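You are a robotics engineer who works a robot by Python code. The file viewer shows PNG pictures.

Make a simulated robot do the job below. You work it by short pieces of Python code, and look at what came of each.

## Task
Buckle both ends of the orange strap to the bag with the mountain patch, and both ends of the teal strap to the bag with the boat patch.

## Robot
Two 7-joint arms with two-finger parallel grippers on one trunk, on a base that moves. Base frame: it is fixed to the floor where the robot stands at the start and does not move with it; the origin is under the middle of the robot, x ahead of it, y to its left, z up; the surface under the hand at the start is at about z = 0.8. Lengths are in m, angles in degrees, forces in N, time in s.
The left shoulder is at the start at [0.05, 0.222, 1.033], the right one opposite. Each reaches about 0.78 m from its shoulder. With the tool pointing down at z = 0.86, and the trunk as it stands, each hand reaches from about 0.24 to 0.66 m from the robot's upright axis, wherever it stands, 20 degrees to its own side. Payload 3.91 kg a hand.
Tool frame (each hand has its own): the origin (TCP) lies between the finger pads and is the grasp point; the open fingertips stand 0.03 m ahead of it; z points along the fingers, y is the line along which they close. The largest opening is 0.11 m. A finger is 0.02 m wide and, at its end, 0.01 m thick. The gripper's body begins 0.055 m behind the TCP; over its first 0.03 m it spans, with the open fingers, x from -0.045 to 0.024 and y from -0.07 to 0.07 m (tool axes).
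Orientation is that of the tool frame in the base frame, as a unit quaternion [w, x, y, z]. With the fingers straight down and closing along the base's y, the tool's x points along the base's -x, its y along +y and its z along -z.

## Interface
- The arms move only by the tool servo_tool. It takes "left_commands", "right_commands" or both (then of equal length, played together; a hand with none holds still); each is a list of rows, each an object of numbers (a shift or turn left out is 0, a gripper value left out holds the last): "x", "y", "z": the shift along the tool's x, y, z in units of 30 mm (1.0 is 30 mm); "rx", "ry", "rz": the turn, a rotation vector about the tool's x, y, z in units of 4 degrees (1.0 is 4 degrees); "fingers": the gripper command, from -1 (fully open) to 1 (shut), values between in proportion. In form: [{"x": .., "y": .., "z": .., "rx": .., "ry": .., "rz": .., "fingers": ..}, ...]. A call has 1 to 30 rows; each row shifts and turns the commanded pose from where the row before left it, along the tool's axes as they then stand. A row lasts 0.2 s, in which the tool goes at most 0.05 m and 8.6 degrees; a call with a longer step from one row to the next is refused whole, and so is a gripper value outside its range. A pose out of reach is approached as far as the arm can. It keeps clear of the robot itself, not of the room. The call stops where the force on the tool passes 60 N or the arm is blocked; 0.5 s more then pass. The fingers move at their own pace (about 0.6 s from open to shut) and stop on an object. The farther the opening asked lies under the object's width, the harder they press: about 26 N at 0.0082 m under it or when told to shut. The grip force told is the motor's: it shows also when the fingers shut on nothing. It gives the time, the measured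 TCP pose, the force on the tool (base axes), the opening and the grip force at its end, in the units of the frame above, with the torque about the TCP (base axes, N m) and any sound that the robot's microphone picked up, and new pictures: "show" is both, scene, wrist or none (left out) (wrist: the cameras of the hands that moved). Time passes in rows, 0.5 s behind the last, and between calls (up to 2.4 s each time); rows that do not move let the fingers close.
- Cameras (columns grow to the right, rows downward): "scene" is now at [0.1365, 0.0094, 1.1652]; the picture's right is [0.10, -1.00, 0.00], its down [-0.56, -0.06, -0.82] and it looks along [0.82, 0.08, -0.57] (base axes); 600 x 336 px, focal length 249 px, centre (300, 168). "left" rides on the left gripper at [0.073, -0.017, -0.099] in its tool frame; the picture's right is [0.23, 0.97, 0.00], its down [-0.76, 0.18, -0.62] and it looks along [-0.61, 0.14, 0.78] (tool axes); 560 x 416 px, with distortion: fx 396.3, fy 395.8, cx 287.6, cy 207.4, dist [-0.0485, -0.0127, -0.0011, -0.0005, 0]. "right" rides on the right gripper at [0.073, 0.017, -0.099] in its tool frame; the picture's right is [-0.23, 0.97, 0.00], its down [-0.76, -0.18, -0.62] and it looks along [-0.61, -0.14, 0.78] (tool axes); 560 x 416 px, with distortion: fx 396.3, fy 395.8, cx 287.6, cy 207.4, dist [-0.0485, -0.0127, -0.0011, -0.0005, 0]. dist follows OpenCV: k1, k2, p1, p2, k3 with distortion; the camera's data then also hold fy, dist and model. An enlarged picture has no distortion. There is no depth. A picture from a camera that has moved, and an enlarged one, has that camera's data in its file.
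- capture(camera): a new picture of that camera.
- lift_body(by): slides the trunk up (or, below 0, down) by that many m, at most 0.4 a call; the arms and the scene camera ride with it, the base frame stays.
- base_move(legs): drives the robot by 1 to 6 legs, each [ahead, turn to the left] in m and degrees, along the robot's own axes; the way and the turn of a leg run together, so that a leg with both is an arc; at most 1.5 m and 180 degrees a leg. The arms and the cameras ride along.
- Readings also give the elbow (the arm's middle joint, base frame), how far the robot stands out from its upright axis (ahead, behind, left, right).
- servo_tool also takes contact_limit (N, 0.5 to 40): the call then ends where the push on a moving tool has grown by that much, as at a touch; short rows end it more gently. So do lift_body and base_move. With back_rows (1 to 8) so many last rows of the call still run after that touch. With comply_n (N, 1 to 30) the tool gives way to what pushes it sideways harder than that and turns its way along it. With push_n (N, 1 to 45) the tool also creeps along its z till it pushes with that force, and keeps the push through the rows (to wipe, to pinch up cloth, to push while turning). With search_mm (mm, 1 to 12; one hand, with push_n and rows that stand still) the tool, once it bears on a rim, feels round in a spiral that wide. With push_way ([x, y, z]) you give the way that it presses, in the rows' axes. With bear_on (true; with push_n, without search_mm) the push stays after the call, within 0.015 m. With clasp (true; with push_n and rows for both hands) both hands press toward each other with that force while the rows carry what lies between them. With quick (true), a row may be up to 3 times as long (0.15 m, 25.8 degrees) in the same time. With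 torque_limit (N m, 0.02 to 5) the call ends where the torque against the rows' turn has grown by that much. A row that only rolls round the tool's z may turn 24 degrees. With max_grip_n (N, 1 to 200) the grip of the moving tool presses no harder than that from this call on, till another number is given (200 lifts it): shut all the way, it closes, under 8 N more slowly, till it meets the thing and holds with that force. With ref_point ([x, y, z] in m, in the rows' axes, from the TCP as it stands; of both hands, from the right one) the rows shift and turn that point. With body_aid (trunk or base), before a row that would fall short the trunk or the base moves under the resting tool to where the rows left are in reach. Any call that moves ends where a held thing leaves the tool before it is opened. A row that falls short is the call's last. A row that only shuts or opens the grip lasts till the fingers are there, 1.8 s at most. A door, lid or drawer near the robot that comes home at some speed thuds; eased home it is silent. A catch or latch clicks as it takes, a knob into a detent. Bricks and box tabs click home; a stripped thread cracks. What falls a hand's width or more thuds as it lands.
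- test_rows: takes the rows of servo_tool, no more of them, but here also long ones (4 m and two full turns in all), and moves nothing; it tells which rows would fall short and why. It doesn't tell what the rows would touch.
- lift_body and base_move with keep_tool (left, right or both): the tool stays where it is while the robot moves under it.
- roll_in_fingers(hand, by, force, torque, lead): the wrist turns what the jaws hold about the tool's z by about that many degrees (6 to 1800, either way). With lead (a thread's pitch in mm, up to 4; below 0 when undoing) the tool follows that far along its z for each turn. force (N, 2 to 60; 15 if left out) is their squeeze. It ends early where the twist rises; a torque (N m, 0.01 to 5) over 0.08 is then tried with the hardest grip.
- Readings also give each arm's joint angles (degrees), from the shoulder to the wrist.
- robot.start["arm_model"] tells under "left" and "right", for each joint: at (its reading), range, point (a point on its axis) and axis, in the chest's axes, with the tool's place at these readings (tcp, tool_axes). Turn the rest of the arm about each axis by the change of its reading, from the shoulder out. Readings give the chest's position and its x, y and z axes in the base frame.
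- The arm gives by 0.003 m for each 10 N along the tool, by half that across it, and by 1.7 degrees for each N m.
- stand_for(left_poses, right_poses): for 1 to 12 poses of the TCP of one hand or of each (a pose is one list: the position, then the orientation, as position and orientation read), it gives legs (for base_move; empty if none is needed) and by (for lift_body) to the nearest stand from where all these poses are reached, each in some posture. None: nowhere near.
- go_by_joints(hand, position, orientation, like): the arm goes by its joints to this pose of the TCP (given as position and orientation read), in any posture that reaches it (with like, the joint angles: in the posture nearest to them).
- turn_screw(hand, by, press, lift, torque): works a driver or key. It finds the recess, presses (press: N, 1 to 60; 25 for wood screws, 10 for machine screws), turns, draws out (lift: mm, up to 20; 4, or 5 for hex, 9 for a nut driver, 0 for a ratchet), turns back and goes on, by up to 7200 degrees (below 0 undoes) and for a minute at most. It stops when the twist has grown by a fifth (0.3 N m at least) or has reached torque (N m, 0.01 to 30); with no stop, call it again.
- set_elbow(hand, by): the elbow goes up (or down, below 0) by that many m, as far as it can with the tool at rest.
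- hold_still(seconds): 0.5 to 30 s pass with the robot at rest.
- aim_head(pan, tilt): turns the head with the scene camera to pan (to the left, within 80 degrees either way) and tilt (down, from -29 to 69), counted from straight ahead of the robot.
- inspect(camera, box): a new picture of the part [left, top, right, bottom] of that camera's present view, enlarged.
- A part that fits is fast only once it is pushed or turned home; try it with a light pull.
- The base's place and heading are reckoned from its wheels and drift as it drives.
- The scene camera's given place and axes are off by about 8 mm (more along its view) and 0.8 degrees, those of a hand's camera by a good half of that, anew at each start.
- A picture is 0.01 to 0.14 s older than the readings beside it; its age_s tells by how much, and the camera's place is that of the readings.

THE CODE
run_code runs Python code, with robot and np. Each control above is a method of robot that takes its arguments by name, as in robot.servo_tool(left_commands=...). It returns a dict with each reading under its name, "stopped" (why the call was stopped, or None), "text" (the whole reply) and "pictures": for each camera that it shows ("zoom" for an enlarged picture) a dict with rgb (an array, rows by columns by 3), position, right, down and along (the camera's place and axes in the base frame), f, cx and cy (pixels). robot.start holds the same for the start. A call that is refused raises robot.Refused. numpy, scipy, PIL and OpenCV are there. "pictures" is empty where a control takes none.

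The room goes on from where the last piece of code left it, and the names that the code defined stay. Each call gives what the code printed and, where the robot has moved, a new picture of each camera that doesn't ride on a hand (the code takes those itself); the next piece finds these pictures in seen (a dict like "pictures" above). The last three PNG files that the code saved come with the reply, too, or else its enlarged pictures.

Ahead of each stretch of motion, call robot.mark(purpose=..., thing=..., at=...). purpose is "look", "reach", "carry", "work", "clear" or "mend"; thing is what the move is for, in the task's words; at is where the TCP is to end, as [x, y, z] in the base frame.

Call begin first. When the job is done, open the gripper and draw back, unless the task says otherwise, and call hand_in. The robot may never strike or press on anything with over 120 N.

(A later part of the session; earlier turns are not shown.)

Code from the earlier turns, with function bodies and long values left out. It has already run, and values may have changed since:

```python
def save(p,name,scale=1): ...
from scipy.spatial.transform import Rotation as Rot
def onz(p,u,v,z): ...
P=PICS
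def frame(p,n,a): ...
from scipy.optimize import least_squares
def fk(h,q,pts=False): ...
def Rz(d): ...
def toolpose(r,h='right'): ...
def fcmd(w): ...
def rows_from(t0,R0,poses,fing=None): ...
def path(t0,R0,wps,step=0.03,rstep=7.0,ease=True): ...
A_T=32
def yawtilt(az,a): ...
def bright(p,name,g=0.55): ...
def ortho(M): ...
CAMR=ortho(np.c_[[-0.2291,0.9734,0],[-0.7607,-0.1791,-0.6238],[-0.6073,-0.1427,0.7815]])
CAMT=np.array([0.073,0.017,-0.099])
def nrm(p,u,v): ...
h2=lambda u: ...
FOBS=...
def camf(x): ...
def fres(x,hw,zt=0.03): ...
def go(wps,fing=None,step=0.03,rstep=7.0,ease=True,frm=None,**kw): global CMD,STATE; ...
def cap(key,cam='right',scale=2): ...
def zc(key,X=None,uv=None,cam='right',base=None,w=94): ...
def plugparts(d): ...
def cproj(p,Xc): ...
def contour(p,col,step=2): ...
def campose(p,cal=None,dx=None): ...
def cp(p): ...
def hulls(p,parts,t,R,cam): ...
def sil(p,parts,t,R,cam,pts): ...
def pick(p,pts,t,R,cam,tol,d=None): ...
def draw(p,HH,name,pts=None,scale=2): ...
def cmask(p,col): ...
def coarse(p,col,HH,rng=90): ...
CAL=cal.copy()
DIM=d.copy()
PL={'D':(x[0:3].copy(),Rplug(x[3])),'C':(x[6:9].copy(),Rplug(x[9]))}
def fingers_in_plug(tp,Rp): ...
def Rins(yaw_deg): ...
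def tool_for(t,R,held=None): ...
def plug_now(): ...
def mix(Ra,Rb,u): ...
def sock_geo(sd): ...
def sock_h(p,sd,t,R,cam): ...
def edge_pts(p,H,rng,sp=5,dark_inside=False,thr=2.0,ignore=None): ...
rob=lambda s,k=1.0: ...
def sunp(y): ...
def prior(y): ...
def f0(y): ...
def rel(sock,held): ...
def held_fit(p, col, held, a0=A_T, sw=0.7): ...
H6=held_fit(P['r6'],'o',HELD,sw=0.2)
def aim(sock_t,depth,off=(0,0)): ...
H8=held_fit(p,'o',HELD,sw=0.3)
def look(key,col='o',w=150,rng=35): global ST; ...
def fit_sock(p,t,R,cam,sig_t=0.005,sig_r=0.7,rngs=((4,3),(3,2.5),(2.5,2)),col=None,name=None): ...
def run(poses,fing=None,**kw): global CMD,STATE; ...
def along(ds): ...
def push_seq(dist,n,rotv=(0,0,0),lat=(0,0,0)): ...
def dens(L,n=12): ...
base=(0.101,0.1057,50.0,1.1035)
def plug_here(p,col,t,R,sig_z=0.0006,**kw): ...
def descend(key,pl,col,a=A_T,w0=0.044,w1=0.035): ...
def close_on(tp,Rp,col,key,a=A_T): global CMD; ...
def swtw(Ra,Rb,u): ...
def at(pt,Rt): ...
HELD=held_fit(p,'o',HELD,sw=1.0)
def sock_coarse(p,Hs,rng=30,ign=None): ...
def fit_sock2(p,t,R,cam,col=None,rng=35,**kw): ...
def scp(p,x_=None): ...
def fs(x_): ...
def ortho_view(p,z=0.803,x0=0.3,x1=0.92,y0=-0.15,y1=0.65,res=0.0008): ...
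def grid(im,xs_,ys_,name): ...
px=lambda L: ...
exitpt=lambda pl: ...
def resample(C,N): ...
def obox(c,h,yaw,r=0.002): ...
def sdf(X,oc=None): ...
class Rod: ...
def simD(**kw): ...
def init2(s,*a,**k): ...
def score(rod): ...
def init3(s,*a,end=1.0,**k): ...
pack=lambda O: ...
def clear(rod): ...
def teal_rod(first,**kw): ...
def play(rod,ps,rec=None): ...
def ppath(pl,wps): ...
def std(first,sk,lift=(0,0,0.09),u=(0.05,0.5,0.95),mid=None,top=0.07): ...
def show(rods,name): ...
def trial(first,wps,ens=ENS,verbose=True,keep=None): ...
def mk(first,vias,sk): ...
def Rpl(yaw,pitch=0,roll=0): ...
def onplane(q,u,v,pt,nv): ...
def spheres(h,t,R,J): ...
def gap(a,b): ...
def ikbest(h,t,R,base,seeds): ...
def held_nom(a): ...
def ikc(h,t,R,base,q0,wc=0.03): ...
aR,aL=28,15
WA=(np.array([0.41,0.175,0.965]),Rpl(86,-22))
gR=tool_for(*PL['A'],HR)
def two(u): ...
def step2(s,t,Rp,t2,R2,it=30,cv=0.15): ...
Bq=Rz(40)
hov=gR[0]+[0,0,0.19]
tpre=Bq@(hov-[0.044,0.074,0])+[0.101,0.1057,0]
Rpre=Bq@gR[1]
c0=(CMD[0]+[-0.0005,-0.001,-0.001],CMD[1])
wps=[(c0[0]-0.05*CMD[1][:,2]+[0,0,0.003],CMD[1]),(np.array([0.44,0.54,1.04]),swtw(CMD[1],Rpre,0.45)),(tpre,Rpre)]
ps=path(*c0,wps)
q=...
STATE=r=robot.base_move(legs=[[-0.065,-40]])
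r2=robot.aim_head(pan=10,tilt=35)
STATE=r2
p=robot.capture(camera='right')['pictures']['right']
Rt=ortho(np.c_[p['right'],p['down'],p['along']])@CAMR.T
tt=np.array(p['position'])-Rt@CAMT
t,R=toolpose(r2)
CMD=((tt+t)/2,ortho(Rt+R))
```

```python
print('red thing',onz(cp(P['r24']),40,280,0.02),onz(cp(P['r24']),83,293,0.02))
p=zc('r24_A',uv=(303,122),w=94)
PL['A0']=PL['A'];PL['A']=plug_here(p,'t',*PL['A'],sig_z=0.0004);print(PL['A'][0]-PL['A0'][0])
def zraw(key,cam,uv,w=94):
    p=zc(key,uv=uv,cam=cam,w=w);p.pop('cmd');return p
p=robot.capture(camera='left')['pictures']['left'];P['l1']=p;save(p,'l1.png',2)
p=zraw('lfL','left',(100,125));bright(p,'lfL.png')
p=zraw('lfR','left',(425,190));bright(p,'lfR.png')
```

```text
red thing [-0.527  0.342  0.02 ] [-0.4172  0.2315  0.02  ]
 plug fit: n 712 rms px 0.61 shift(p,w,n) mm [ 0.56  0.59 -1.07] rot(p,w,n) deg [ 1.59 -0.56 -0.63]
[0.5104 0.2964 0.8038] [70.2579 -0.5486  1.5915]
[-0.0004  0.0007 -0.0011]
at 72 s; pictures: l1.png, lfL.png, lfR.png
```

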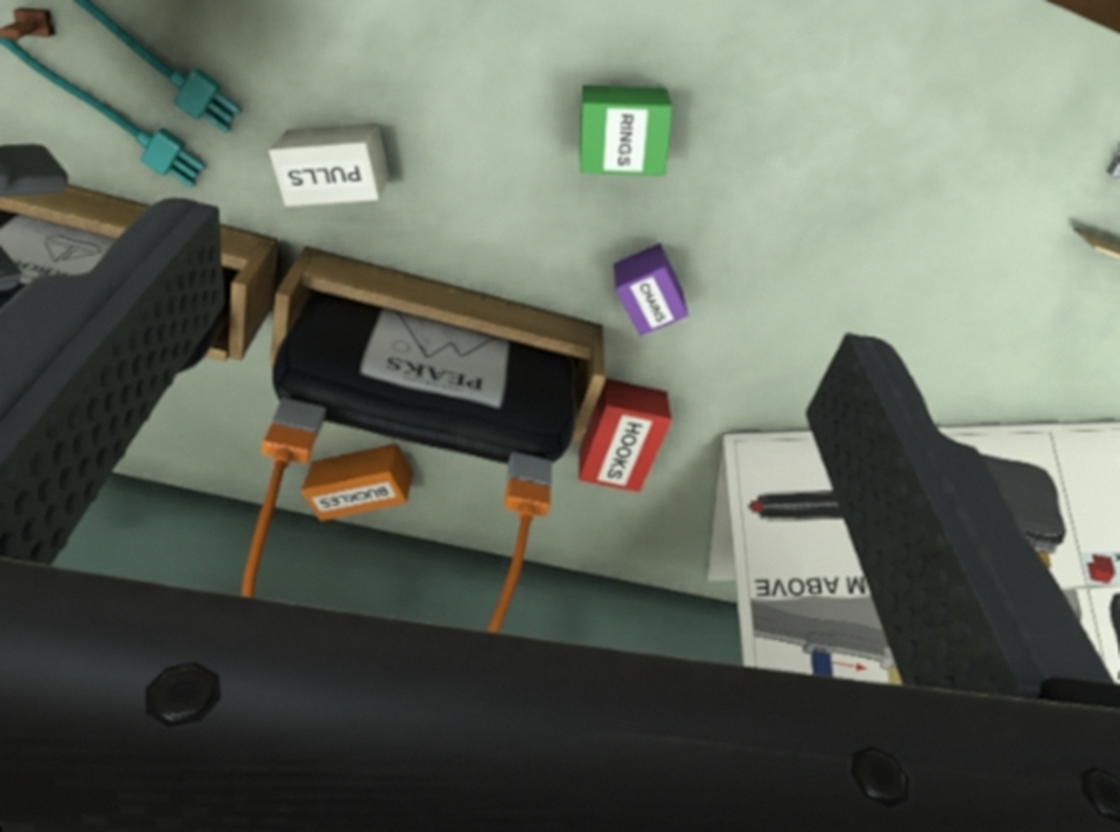

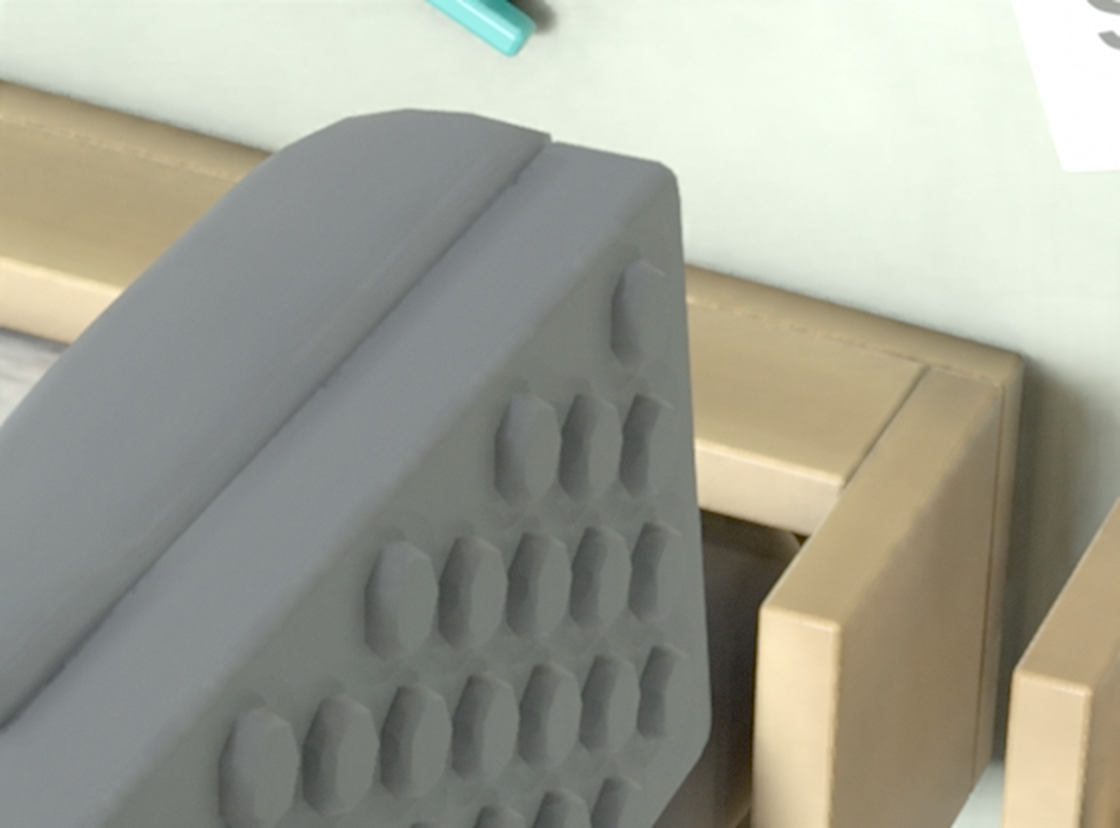

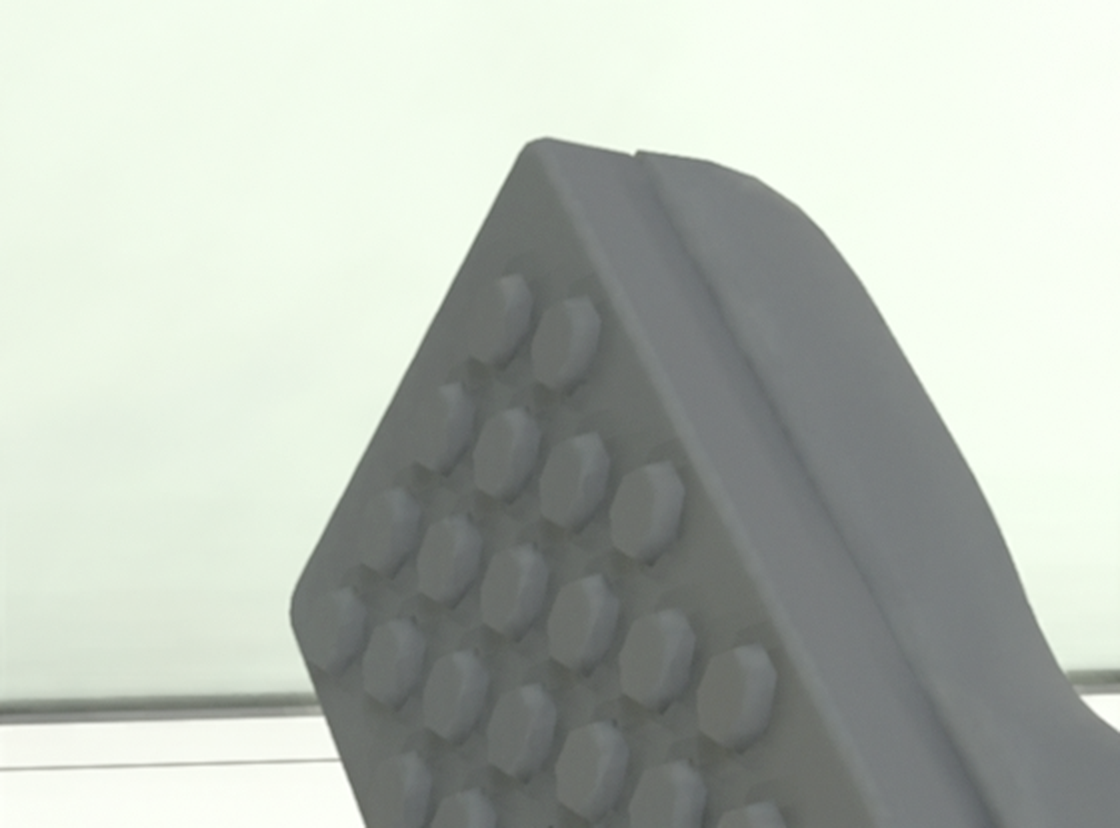

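```python
p=zraw('l1_teal','left',(95,63),w=94)
HAND={'right':dict(CAMR=CAMR,CAMT=CAMT,CAL=CAL,FOBS=FOBS)}
FOBSL=[((1,-1),nrm(P['lfL'],h2(678),h2(168))),((-1,-1),nrm(P['lfL'],h2(711),h2(737))),((1,1),nrm(P['lfR'],h2(531),h2(138))),((-1,1),nrm(P['lfR'],h2(289),h2(606)))]
HAND['left']=dict(CAMR=ortho(np.c_[[0.2291,0.9734,0],[-0.7607,0.1791,-0.6238],[-0.6073,0.1427,0.7815]]),CAMT=np.array([0.073,-0.017,-0.099]),CAL=np.zeros(6),FOBS=FOBSL)
CUR='right';KEYS=['CAMR','CAMT','CAL','FOBS','CMD','HELD','ST','SW']
def use_hand(h):
    global CUR
    G=globals()
    for k in KEYS: HAND[CUR][k]=G.get(k)
    for k in KEYS: G[k]=HAND[h].get(k)
    CUR=h
use_hand('left')
s=least_squares(lambda x_:np.r_[fres(x_,0.00956)/2,x_[3:6]/np.radians(0.3)],np.zeros(6),x_scale=0.001);CAL=s.x;print(CAL[:3]*1000,np.degrees(CAL[3:]),np.round(s.fun,2))
p=P['l1_teal'];cam=campose(p);dB=PL['A'][0]-PL['A0'][0]
plA=(np.r_[PL['A'][0][:2],0.8053],PL['A'][1]);plB=(np.r_[(PL['B'][0]+dB)[:2],0.8053],Rpl(70.5))
HH=hulls(p,plugparts(DIM),*plA,cam)+hulls(p,plugparts(DIM),*plB,cam);print(coarse(p,'t',HH));draw(p,HH,'ol.png',contour(p,'t',1))
use_hand('right')
draw(P['r24_A'],[],'or.png',contour(P['r24_A'],'t',1))
```

```text
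[1.4743 6.3225 7.4605] [-0.0203 -0.0739  0.3274] [ 0.09 -0.03 -0.03 -0.14  0.41  0.   -0.52  0.2  -0.07 -0.25  1.09]
[-1. 12.]
at 72 s; pictures: l1_teal.png, ol.png, or.png
```

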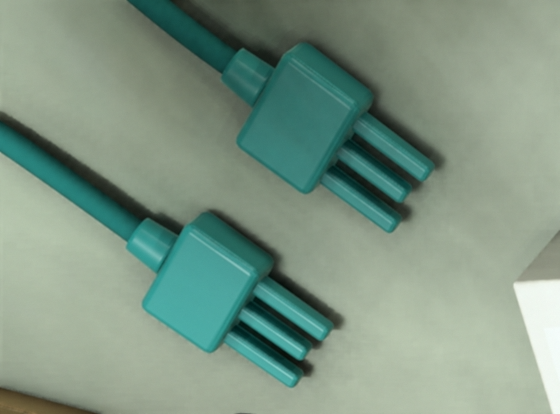

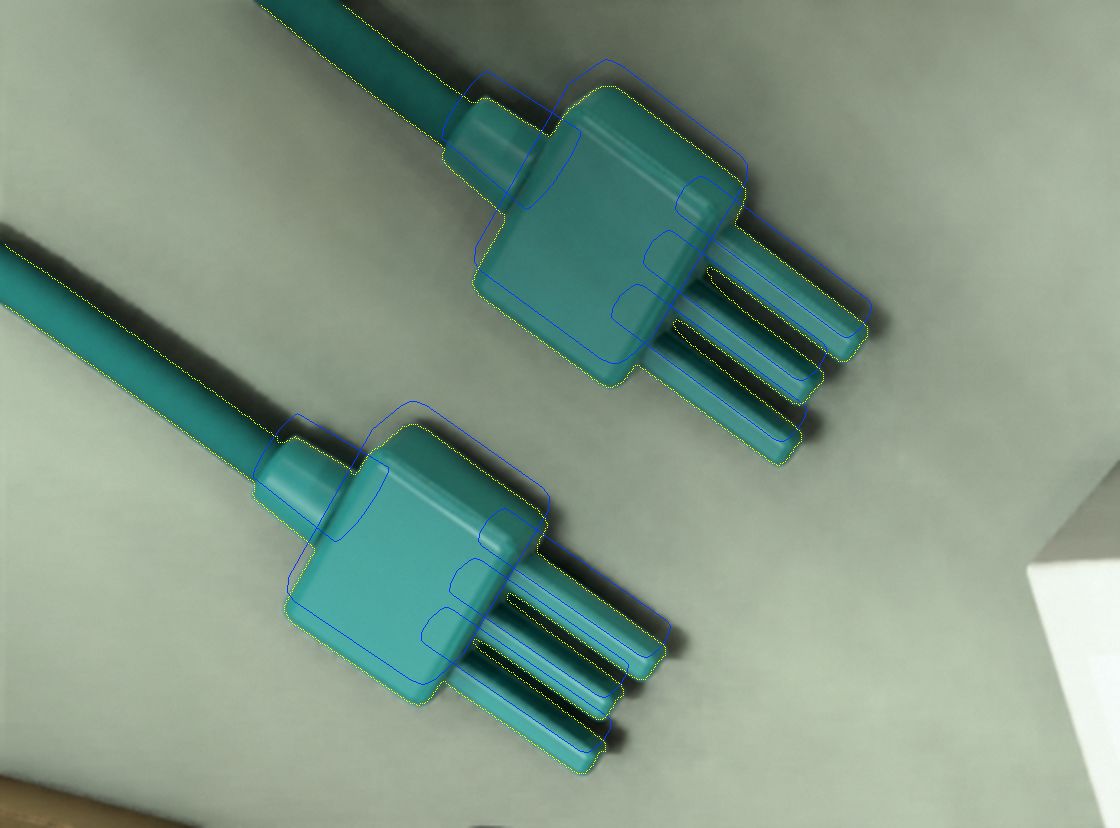

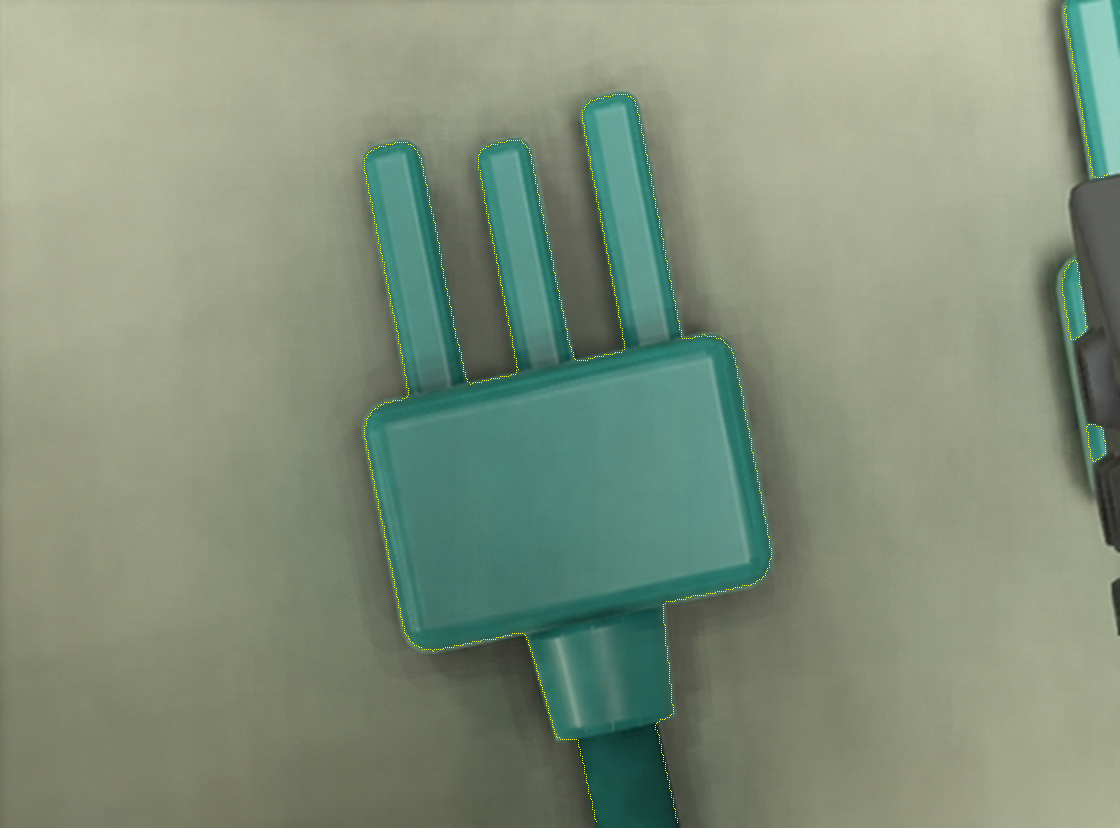

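```python
def fit_plug(p,col,t,R,cam,sig_t=(0.01,0.01,0.01),sig_r=(3,1.5,1.5),do_coarse=True,name=None,tols=(8,4,2.5),maskfn=None):
    parts=plugparts(DIM);pts=contour(p,col,2);t0=t.copy()
    x=np.zeros(7)
    if do_coarse:
        sh=coarse(p,col,hulls(p,parts,t,R,cam));z=((t-cam[0])@cam[1])[2];x[:3]=R.T@(cam[1][:,:2]@sh*z/p['f'])
    ps=lambda x:(t0+R@x[:3],R@Rot.from_rotvec(x[3:6]).as_matrix())
    for tol in tols:
        sel=pick(p,pts,*ps(x),cam,tol*max(p['f']/1800,1))
        def f(x):
            s=sil(p,parts,*ps(x),cam,sel)+x[6]
            return np.r_[rob(s)*0.6,x[:3]/np.array(sig_t),x[3:6]/np.radians([sig_r[1],sig_r[2],sig_r[0]]),x[6]/1.0]
        s=least_squares(f,x,x_scale=[.001]*3+[.02]*3+[1],max_nfev=15);x=s.x
    e=sil(p,parts,*ps(x),cam,sel)+x[6]
    print(' plug fit: n',len(sel),'rms px',round(float(np.sqrt((e**2).mean())),2),'shift(p,w,n) mm',np.round(x[:3]*1000,2),'rot(p,w,n) deg',np.round(np.degrees(x[3:6]),2),'edge',round(x[6],2))
    if name: draw(p,hulls(p,parts,*ps(x),cam),name,sel)
    return ps(x)
for k,H_ in [('r6',H6),('r8_p',H8),('r18_p',HELD)]: held_fit(P[k],'o',H_,sw=1)
PL['A']=plug_here(P['r24_A'],'t',*plA,sig_z=0.002)
PL['A']=(np.r_[PL['A'][0][:2],0.8053],PL['A'][1])
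def grasp_pose(t,R,a=A_T,clear=0.0012,back=0.0014):
    Rt=frame(R[:,0],R[:,2],a);ar=np.radians(a)
    tip=t+R@np.array([-(back+0.0096*np.cos(ar)),0,-DIM[2]/2+clear+0.0096*np.sin(ar)])
    return tip-0.03*Rt[:,2],Rt
g,Rg=grasp_pose(*PL['A'],a=aR,clear=0.0025)
print(robot.test_rows(right_commands=rows_from(*CMD,path(*CMD,[(g,Rg)],step=0.025)))['text'])
robot.mark(purpose='reach',thing='teal strap, first end',at=[float(v) for v in g])
r=go([(g,Rg)],fing=(fcmd(0.05),fcmd(0.034)),step=0.024)
tp,Rp=Rg.T@(PL['A'][0]-g),Rg.T@PL['A'][1]
def uv_of(X):
    c=camf(CAL);Xc=(X-c[0])@c[1];return (396.3*Xc[0]/Xc[2]+287.6,395.8*Xc[1]/Xc[2]+207.4)
p=zc('r25',uv=uv_of(tp),w=165)
tp,Rp=fit_plug(p,'t',tp,Rp,camf(CAL),name='o.png',sig_r=(5,0.5,0.5));fingers_in_plug(tp,Rp);cap('r25f')
```

```text
plug fit: n 824 rms px 0.63 shift(p,w,n) mm [-0.01 -0.    0.07] rot(p,w,n) deg [ 0.01 -0.02  0.05] edge 0.05
 plug fit: n 815 rms px 0.51 shift(p,w,n) mm [-0.05 -0.07  0.61] rot(p,w,n) deg [ 0.04 -0.18 -0.16] edge 0.57
 plug fit: n 806 rms px 0.51 shift(p,w,n) mm [-0.04 -0.05  0.42] rot(p,w,n) deg [ 0.08  0.87 -0.71] edge 0.4
 plug fit: n 712 rms px 0.44 shift(p,w,n) mm [-0.01 -0.07 -0.37] rot(p,w,n) deg [-0.01 -0.4   0.07] edge 0.69
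[0.5105 0.2963 0.8049] [70.3261 -0.4036 -0.0121]
every row is in reach
rows 9 stopped None pos [0.5025 0.2721 0.833 ] err mm [ 0.1 -1.7 -0. ] rot err [ 0.11  0.21 -0.07]
 F [0.2, 0.8, 0.2] T [0.04, 0.0, 0.01] w 0.0336 g 0.3 q [80.2, 4.6, -96.5, 77.3, -105.6, 53.6, 16.5] elbow [0.4227, -0.0889, 1.0475] chest [0.044, 0.0737, 1.102]
 plug fit: n 872 rms px 0.55 shift(p,w,n) mm [ 0.06 -0.09 -1.21] rot(p,w,n) deg [ 0.63 -0.5  -0.12] edge 0.57
   front corner [-1.4   0.17  6.97]
   low corner [-18.43   0.03  -1.89]
at 74 s; pictures: scene, r25.png, o.png, r25f.png
```

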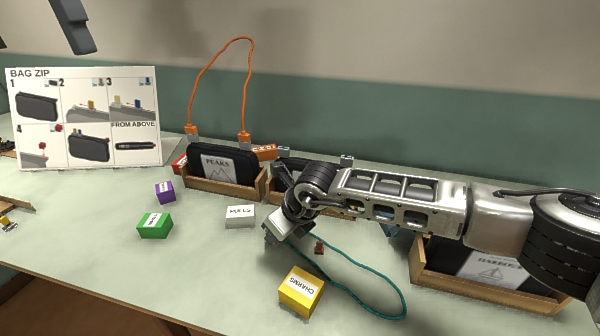

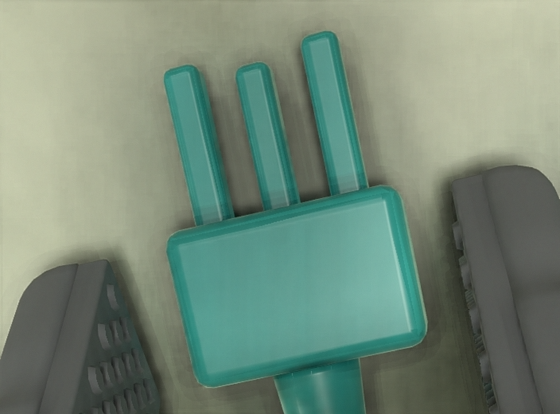

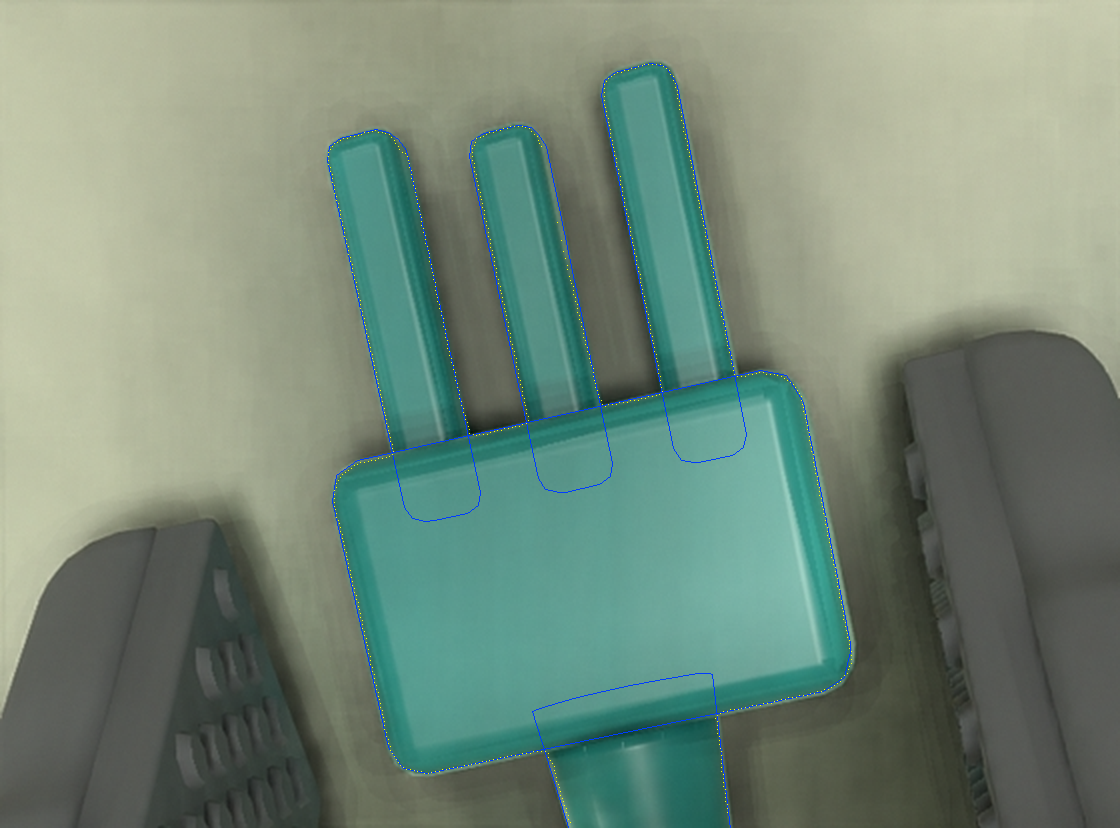

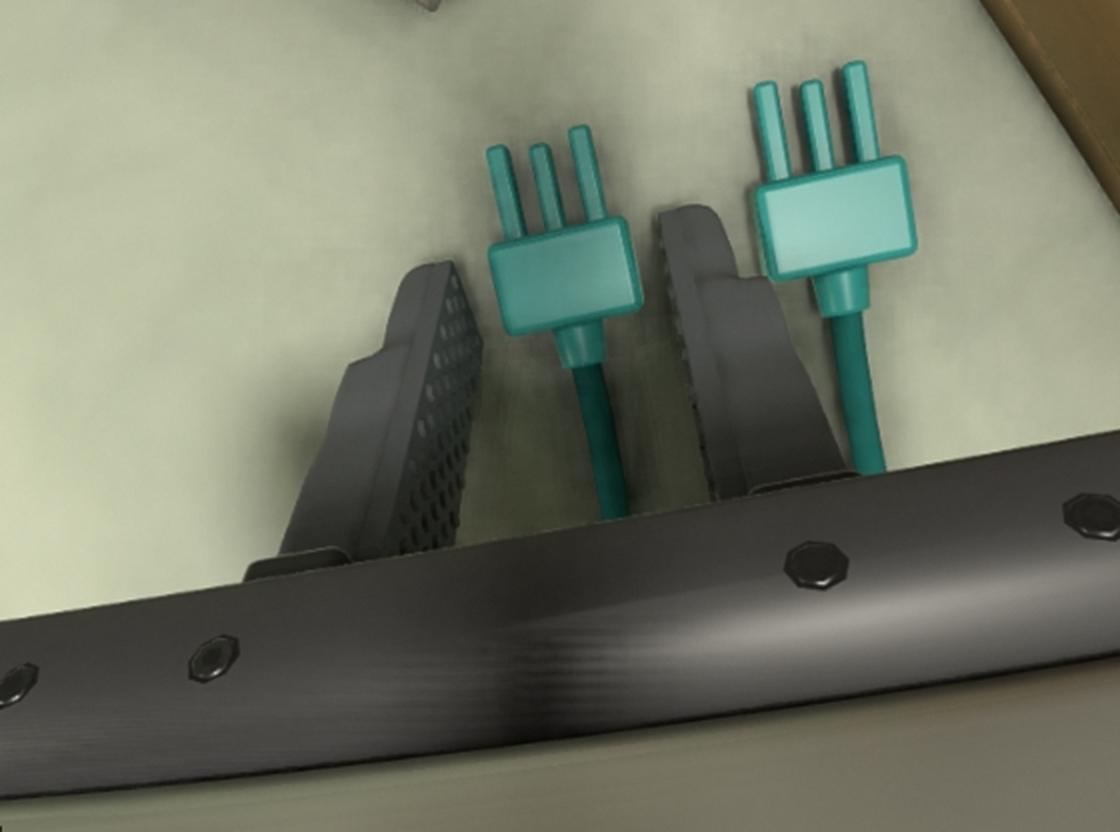

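```python
def close_on(tp,Rp,col,key,a,lown=-0.0044,runner=None):
    low=Rp.T@(np.array([-0.0096,0,0.03])-tp);fr=Rp.T@(np.array([0.0096,0,0.03])-tp)
    d=np.array([-0.0012-fr[0],-(low[1]+fr[1])/2,lown-low[2]]);print(d)
    g2=CMD[0]+CMD[1]@Rp@d
    r=(runner or run)([(g2,CMD[1])]*3,fing=[None,fcmd(0.030),1.0])
    p=zc(key,uv=uv_of(tp),w=165,cam=CUR)
    H=held_fit(p,col,(tp-Rp@d,Rp),a0=a,sw=0.3);fingers_in_plug(*H);return H
def rows_from(t0,R0,poses,fing=None):
    rows=[];t,R=t0,R0
    for i,(t1,R1) in enumerate(poses):
        d=R.T@(t1-t)/0.03;rv=np.degrees(Rot.from_matrix(R.T@R1).as_rotvec())/4
        row=dict(x=float(d[0]),y=float(d[1]),z=float(d[2]),rx=float(rv[0]),ry=float(rv[1]),rz=float(rv[2]))
        fv=fing[i] if isinstance(fing,(list,tuple,np.ndarray)) else fing
        if fv is not None: row['fingers']=float(fv)
        rows.append(row);t,R=t1,R1
    return rows
HELD=close_on(tp,Rp,'t','r26',aR)
```

```text
[ 0.0002 -0.0001 -0.0025]
stopped None pos [0.5027 0.2735 0.8296] err mm [ 0.1 -0.5 -0.9] rot err [ 0.19  0.09 -0.02]
 F [-0.1, -0.8, 2.9] T [0.02, 0.02, 0.0] w 0.0261 g 25.9
 plug fit: n 808 rms px 0.67 shift(p,w,n) mm [ 0.17  0.15 -0.41] rot(p,w,n) deg [-0.   -0.02 -0.1 ] edge 0.66
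   front corner [-1.4  -0.14  4.87]
   low corner [-18.36  -0.16  -4.14]
at 75 s; pictures: scene, r26.png, o.png
```

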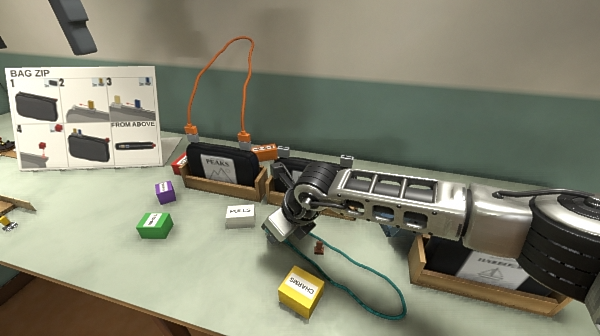

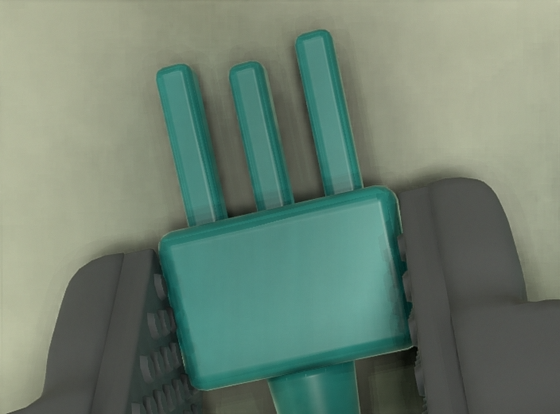

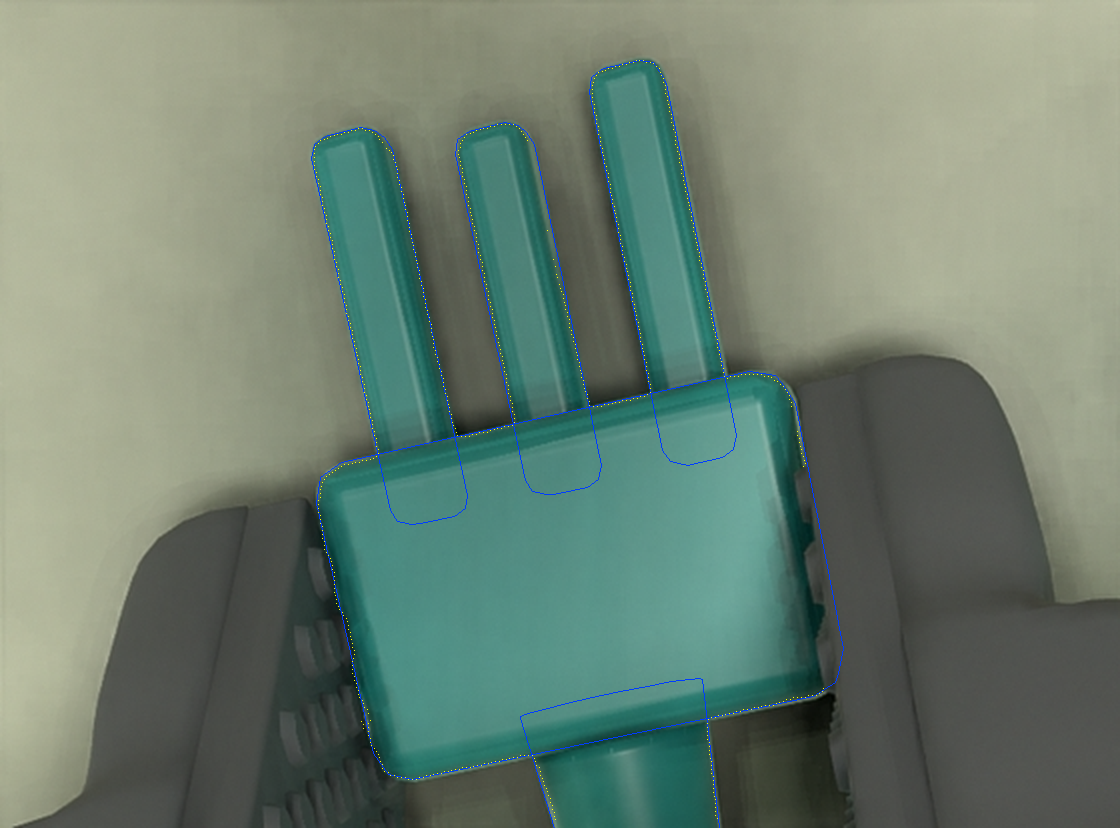

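```python
tA=PL['A'][0];W=WA[0]
full=path(*CMD,[tool_for(tA+(W-tA)*[0.15,0.15,0.45],mix(PL['A'][1],WA[1],0.25)),tool_for(*WA)],step=0.02,rstep=5)
print(len(full),robot.test_rows(right_commands=rows_from(*CMD,full))['text'])
robot.mark(purpose='carry',thing='teal strap, first end',at=[float(v) for v in full[-1][0]])
k=int(len(full)*0.65);r=run(full[:k]);print(plug_now()[0])
p=robot.capture(camera='left')['pictures']['left'];P['l2']=p
p=zraw('l2z','left',(60,45),w=130);p=zc('S26',uv=(335,262),cam='scene',w=200)
```

```text
13 every row is in reach
stopped None pos [0.4593 0.2107 0.9465] err mm [-0.1 -1.5  0.6] rot err [-0.04  0.   -0.16]
 F [-0.2, 1.4, -0.5] T [0.01, 0.01, 0.0] w 0.0259 g 25.9
[0.4644 0.2409 0.9248]
at 77 s; pictures: scene, l2z.png, S26.png
```

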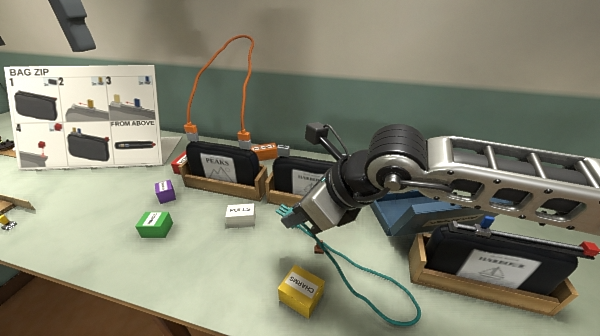

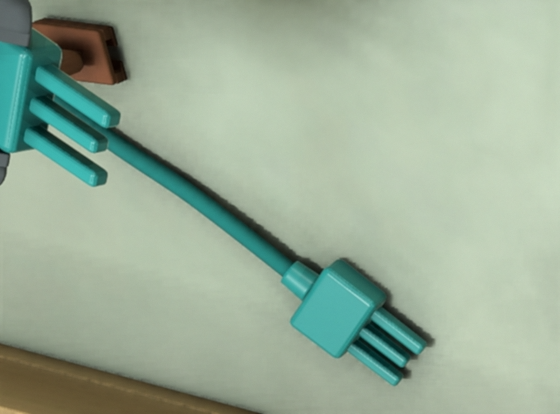

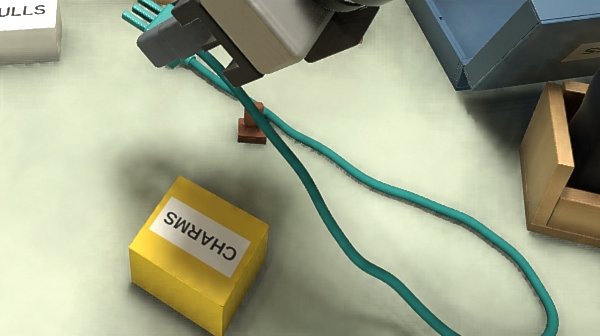

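```python
r=run(full[k:]);print(plug_now()[0],r['right_joint angles'],r['right_elbow'])
p=robot.capture(camera='left')['pictures']['left'];P['l3']=p;save(p,'l3.png',2)
p=zraw('l3z','left',(60,45),w=130);p=zc('S27',uv=(335,262),cam='scene',w=200)
```

```text
stopped None pos [0.4073 0.143  0.9815] err mm [-0.6  0.2  0.6] rot err [-0.11  0.08 -0.01]
 F [1.0, 0.5, 0.1] T [0.01, 0.0, 0.02] w 0.0259 g 25.7
[0.41  0.175 0.965] [85.2, 44.4, -83.6, 126.7, -97.2, 45.0, 8.3] [0.3877, -0.2901, 1.0824]
at 79 s; pictures: scene, l3.png, l3z.png, S27.png
```

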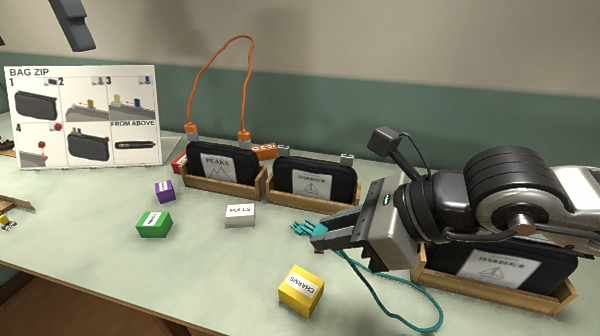

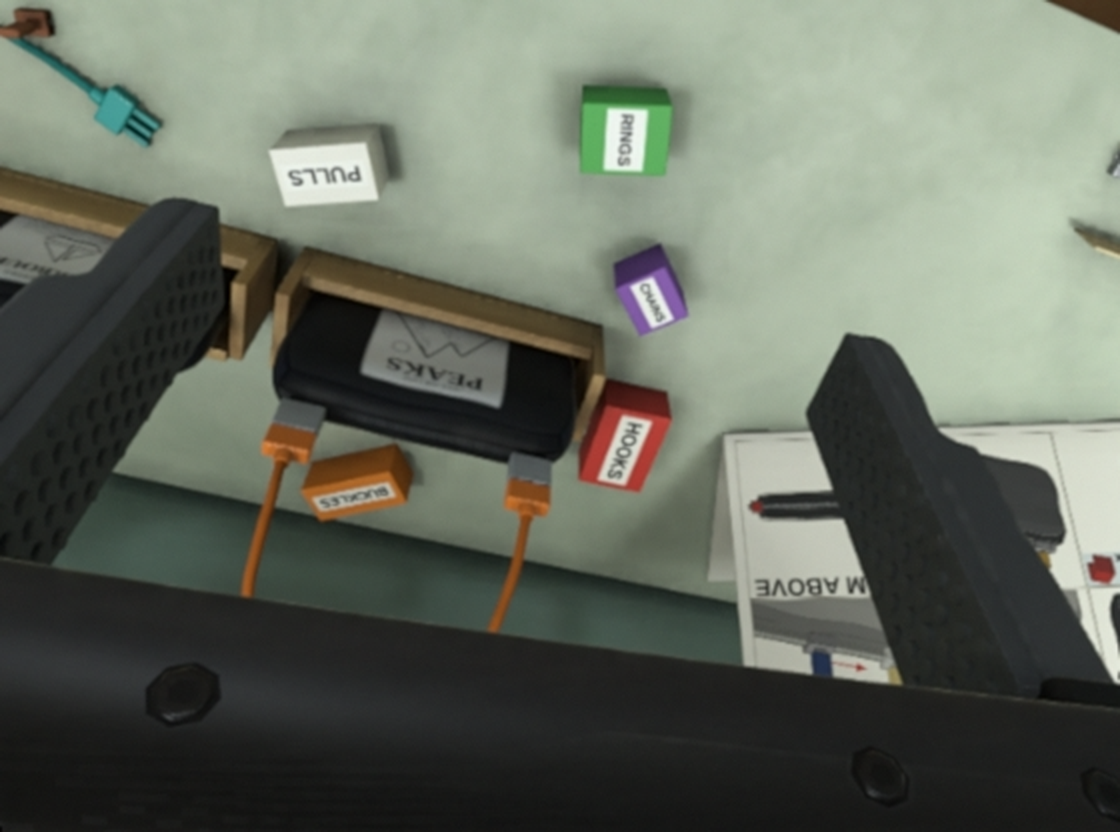

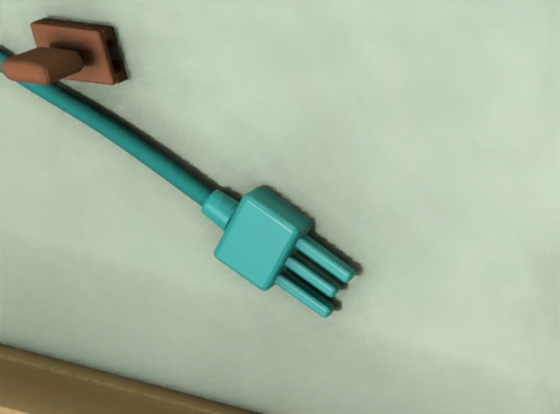

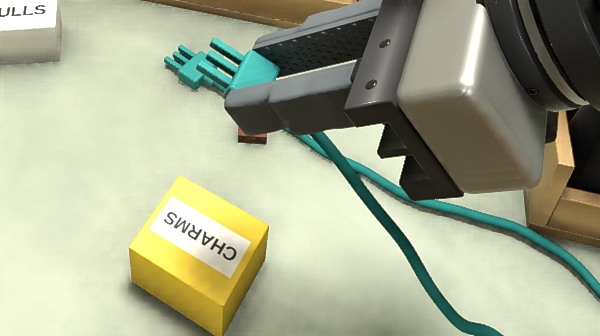

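```python
use_hand('left')
p=P['l1_teal'];pts=contour(p,'t',2);cam=campose(p)
sh=coarse(p,'t',hulls(p,plugparts(DIM),*PL['A'],cam)+hulls(p,plugparts(DIM),*plB,cam))
fits=[fit_plug(p,'t',pl_[0]+cam[1][:,:2]@sh*0.55/p['f'],pl_[1],cam,sig_t=(.01,.01,.002),sig_r=(2,.3,.3),do_coarse=False) for pl_ in (PL['A'],plB)]
obs=[cproj(p,((f_[0]-cam[0])@cam[1])[None])[0] for f_ in fits]
def fl(x_):
    o,Rc=campose(p,x_);e=[(cproj(p,((pl_[0]-o)@Rc)[None])[0]-ob)/7.0 for pl_,ob in zip((PL['A'],plB),obs)]
    return np.r_[fres(x_,0.00956)/2,x_[3:6]/np.radians(0.4),np.concatenate(e)]
s=least_squares(fl,CAL,x_scale=0.001);CAL=s.x;print(CAL[:3]*1000,np.degrees(CAL[3:]),np.round(s.fun,1))
p=P['l3z'];q=cp(p);c0=onz(q,256,246,0.811);Rp=Rpl(72)
PL['B0']=plB;PL['B']=plug_here(p,'t',np.r_[c0[:2],0.8053]+0.009*Rp[:,0],Rp,sig_z=0.0003)
cR=HAND['right']['CMD'];base3=(0.044,0.0737,9.85,1.102)
qRn=np.array(STATE['right_joint angles']);T_,R_,J=fk('right',qRn,True);JR=[Rz(9.85)@j+[0.044,0.0737,1.102] for j in J];SR=spheres('right',*cR,JR)
for a in (10,15,20):
    g,Rg=grasp_pose(*PL['B'],a=a);qL=np.array([77,13,-88,75,66,-95,-55.])
    corner=[g+Rg@[x_,0.055,z_] for x_ in(-.045,.024) for z_ in(-.055,-.1)];print(a,'max x of body',max(c[0] for c in corner))
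    for dz in (0,0.05,0.1,0.15):
        qL,e,JL=ikc('left',g+[0,0,dz],Rg,base3,qL);print('  ',dz,np.round(qL),round(e,3),'gap',round(gap(spheres('left',g+[0,0,dz],Rg,JL),SR),3),JL[3])
```

```text
plug fit: n 493 rms px 0.59 shift(p,w,n) mm [-0.48 -0.87 -2.28] rot(p,w,n) deg [-0.   -0.1  -0.36] edge -0.1
 plug fit: n 478 rms px 0.61 shift(p,w,n) mm [-0.93 -2.06 -3.77] rot(p,w,n) deg [ 0.07 -0.06 -0.49] edge -0.12
[0.8693 6.2944 7.0916] [ 0.2545 -0.0155  0.382 ] [ 0.2 -0.1 -0.2  0.1  0.3 -0.3 -0.4  0.3  0.6 -0.   1.   0.  -0.3  0.2 -0.2]
 plug fit: n 335 rms px 0.61 shift(p,w,n) mm [-0.98 -0.38 -0.05] rot(p,w,n) deg [ 0.24 -0.16 -2.79] edge 0.34
[0.5401 0.2476 0.8052] [69.2091 -0.1591  0.2433]
10 max x of body 0.590864953477156
   0 [ 77.  16. -86.  76.  69. -92. -60.] 0.0 gap 0.045 [0.3246 0.4111 1.0358]
   0.05 [ 83.  17. -85.  78.  74. -96. -60.] 0.0 gap 0.035 [0.3286 0.4155 1.0667]
   0.1 [ 91.  17. -88.  79.  82. -97. -59.] 0.0 gap 0.045 [0.3303 0.4167 1.1078]
   0.15 [100.  16. -92.  77.  91. -98. -60.] 0.0 gap 0.065 [0.3271 0.4135 1.1519]
15 max x of body 0.5881987103693499
   0 [ 77.  14. -88.  77.  66. -94. -58.] 0.0 gap 0.037 [0.3286 0.4027 1.039 ]
   0.05 [ 85.  15. -89.  79.  73. -97. -57.] 0.0 gap 0.025 [0.3328 0.4073 1.0752]
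   0.1 [ 93.  15. -92.  80.  81. -98. -57.] 0.0 gap 0.037 [0.3334 0.4079 1.1185]
   0.15 [102.  14. -96.  78.  90. -98. -58.] 0.0 gap 0.051 [0.3286 0.404  1.1629]
20 max x of body 0.5855543227510509
   0 [ 79.  12. -92.  77.  64. -95. -55.] 0.0 gap 0.024 [0.3331 0.3934 1.0447]
   0.05 [ 87.  13. -94.  80.  72. -97. -54.] 0.0 gap 0.016 [0.337  0.3977 1.085 ]
   0.1 [ 96.  13. -97.  80.  80. -98. -54.] 0.0 gap 0.024 [0.3362 0.3976 1.1297]
   0.15 [ 105.   12. -100.   79.   89.  -98.  -56.] 0.0 gap 0.035 [0.3299 0.393  1.1739]
at 79 s; pictures: o.png
```

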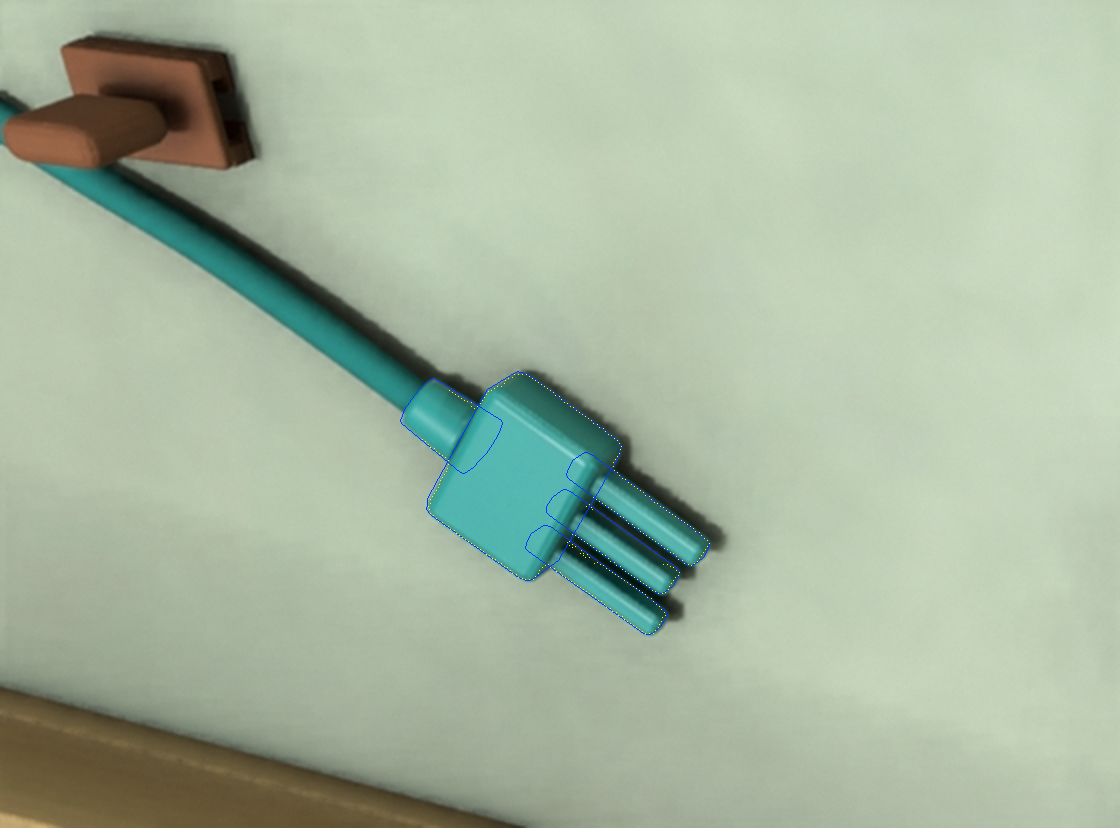

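```python
aL=12;gB,RgB=grasp_pose(*PL['B'],a=aL)
qL0=np.array(STATE['left_joint angles'])
loop=np.vstack([np.linspace([0.615,0.415,0.97],[0.64,0.42,1.22],8),np.linspace([0.605,0.558,0.97],[0.63,0.48,1.22],8)]);LOOP=(loop,np.full(len(loop),0.02))
HEAD=(np.array([[0.09,0.08,1.22]]),np.array([0.12]))
for H1 in [(np.array([0.47,0.33,1.06]),yawtilt(85,8)),(np.array([0.43,0.36,1.10]),yawtilt(100,5)),(np.array([0.50,0.30,1.0]),yawtilt(75,10))]:
    q1,e,J=ikc('left',*H1,base3,np.array([100,25,-85,80,85,-98,-60.]));print(H1[0],np.round(q1),round(e,3))
    for u in np.linspace(0,1,7):
        T_,R_,J=fk('left',qL0+(q1-qL0)*u,True);B_=Rz(9.85);o_=np.array([0.044,0.0737,1.102]);J=[B_@j+o_ for j in J];sp=spheres('left',B_@T_+o_,B_@R_,J)
        print('   ',np.round(B_@T_+o_,2),'z',np.round(B_@R_[:,2],2),'el',np.round(J[3],2),'loop',round(gap(sp,LOOP),2),'right',round(gap(sp,SR),2))
```

```text
[0.47 0.33 1.06] [ 116.   35.  -99.   91.  105. -101.  -50.] 0.0
    [0.35 0.47 1.23] z [ 0. -0. -1.] el [0.08 0.5  1.32] loop 0.22 right 0.3
    [0.29 0.58 1.19] z [ 0.13 -0.16 -0.98] el [0.01 0.55 1.26] loop 0.29 right 0.3
    [0.28 0.61 1.1 ] z [ 0.2  -0.37 -0.91] el [-0.01  0.59  1.17] loop 0.31 right 0.3
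    [0.33 0.57 1.03] z [ 0.14 -0.52 -0.84] el [0.04 0.6  1.1 ] loop 0.24 right 0.3
    [0.4  0.48 1.01] z [ 0.   -0.52 -0.85] el [0.13 0.59 1.08] loop 0.13 right 0.27
    [0.45 0.39 1.03] z [-0.07 -0.29 -0.95] el [0.21 0.56 1.12] loop 0.09 right 0.2
    [0.47 0.33 1.06] z [ 0.01  0.14 -0.99] el [0.25 0.49 1.21] loop 0.11 right 0.14
[0.43 0.36 1.1 ] [ 126.   43. -103.   95.  114. -103.  -39.] 0.0
    [0.35 0.47 1.23] z [ 0. -0. -1.] el [0.08 0.5  1.32] loop 0.22 right 0.3
    [0.28 0.57 1.2 ] z [ 0.14 -0.16 -0.98] el [0.   0.55 1.26] loop 0.29 right 0.3
    [0.27 0.6  1.12] z [ 0.21 -0.37 -0.9 ] el [-0.02  0.58  1.18] loop 0.32 right 0.3
    [0.31 0.57 1.06] z [ 0.16 -0.53 -0.83] el [0.02 0.6  1.11] loop 0.26 right 0.3
    [0.37 0.49 1.05] z [ 0.03 -0.54 -0.84] el [0.1 0.6 1.1] loop 0.16 right 0.28
    [0.42 0.4  1.07] z [-0.06 -0.32 -0.94] el [0.18 0.57 1.14] loop 0.12 right 0.22
    [0.43 0.36 1.1 ] z [-0.02  0.09 -1.  ] el [0.21 0.52 1.23] loop 0.13 right 0.17
[0.5 0.3 1. ] [105.  30. -95.  89.  95. -98. -56.] 0.0
    [0.35 0.47 1.23] z [ 0. -0. -1.] el [0.08 0.5  1.32] loop 0.22 right 0.3
    [0.29 0.59 1.18] z [ 0.12 -0.15 -0.98] el [0.01 0.56 1.25] loop 0.28 right 0.3
    [0.28 0.62 1.08] z [ 0.17 -0.35 -0.92] el [-0.    0.59  1.16] loop 0.3 right 0.3
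    [0.34 0.58 1.  ] z [ 0.11 -0.49 -0.86] el [0.05 0.6  1.08] loop 0.22 right 0.3
    [0.41 0.48 0.96] z [-0.02 -0.48 -0.88] el [0.14 0.58 1.06] loop 0.11 right 0.27
    [0.47 0.37 0.97] z [-0.08 -0.25 -0.97] el [0.23 0.54 1.09] loop 0.07 right 0.18
    [0.5 0.3 1. ] z [ 0.04  0.17 -0.98] el [0.29 0.47 1.17] loop 0.09 right 0.11
at 79 s; pictures: none, as the robot has not moved
```

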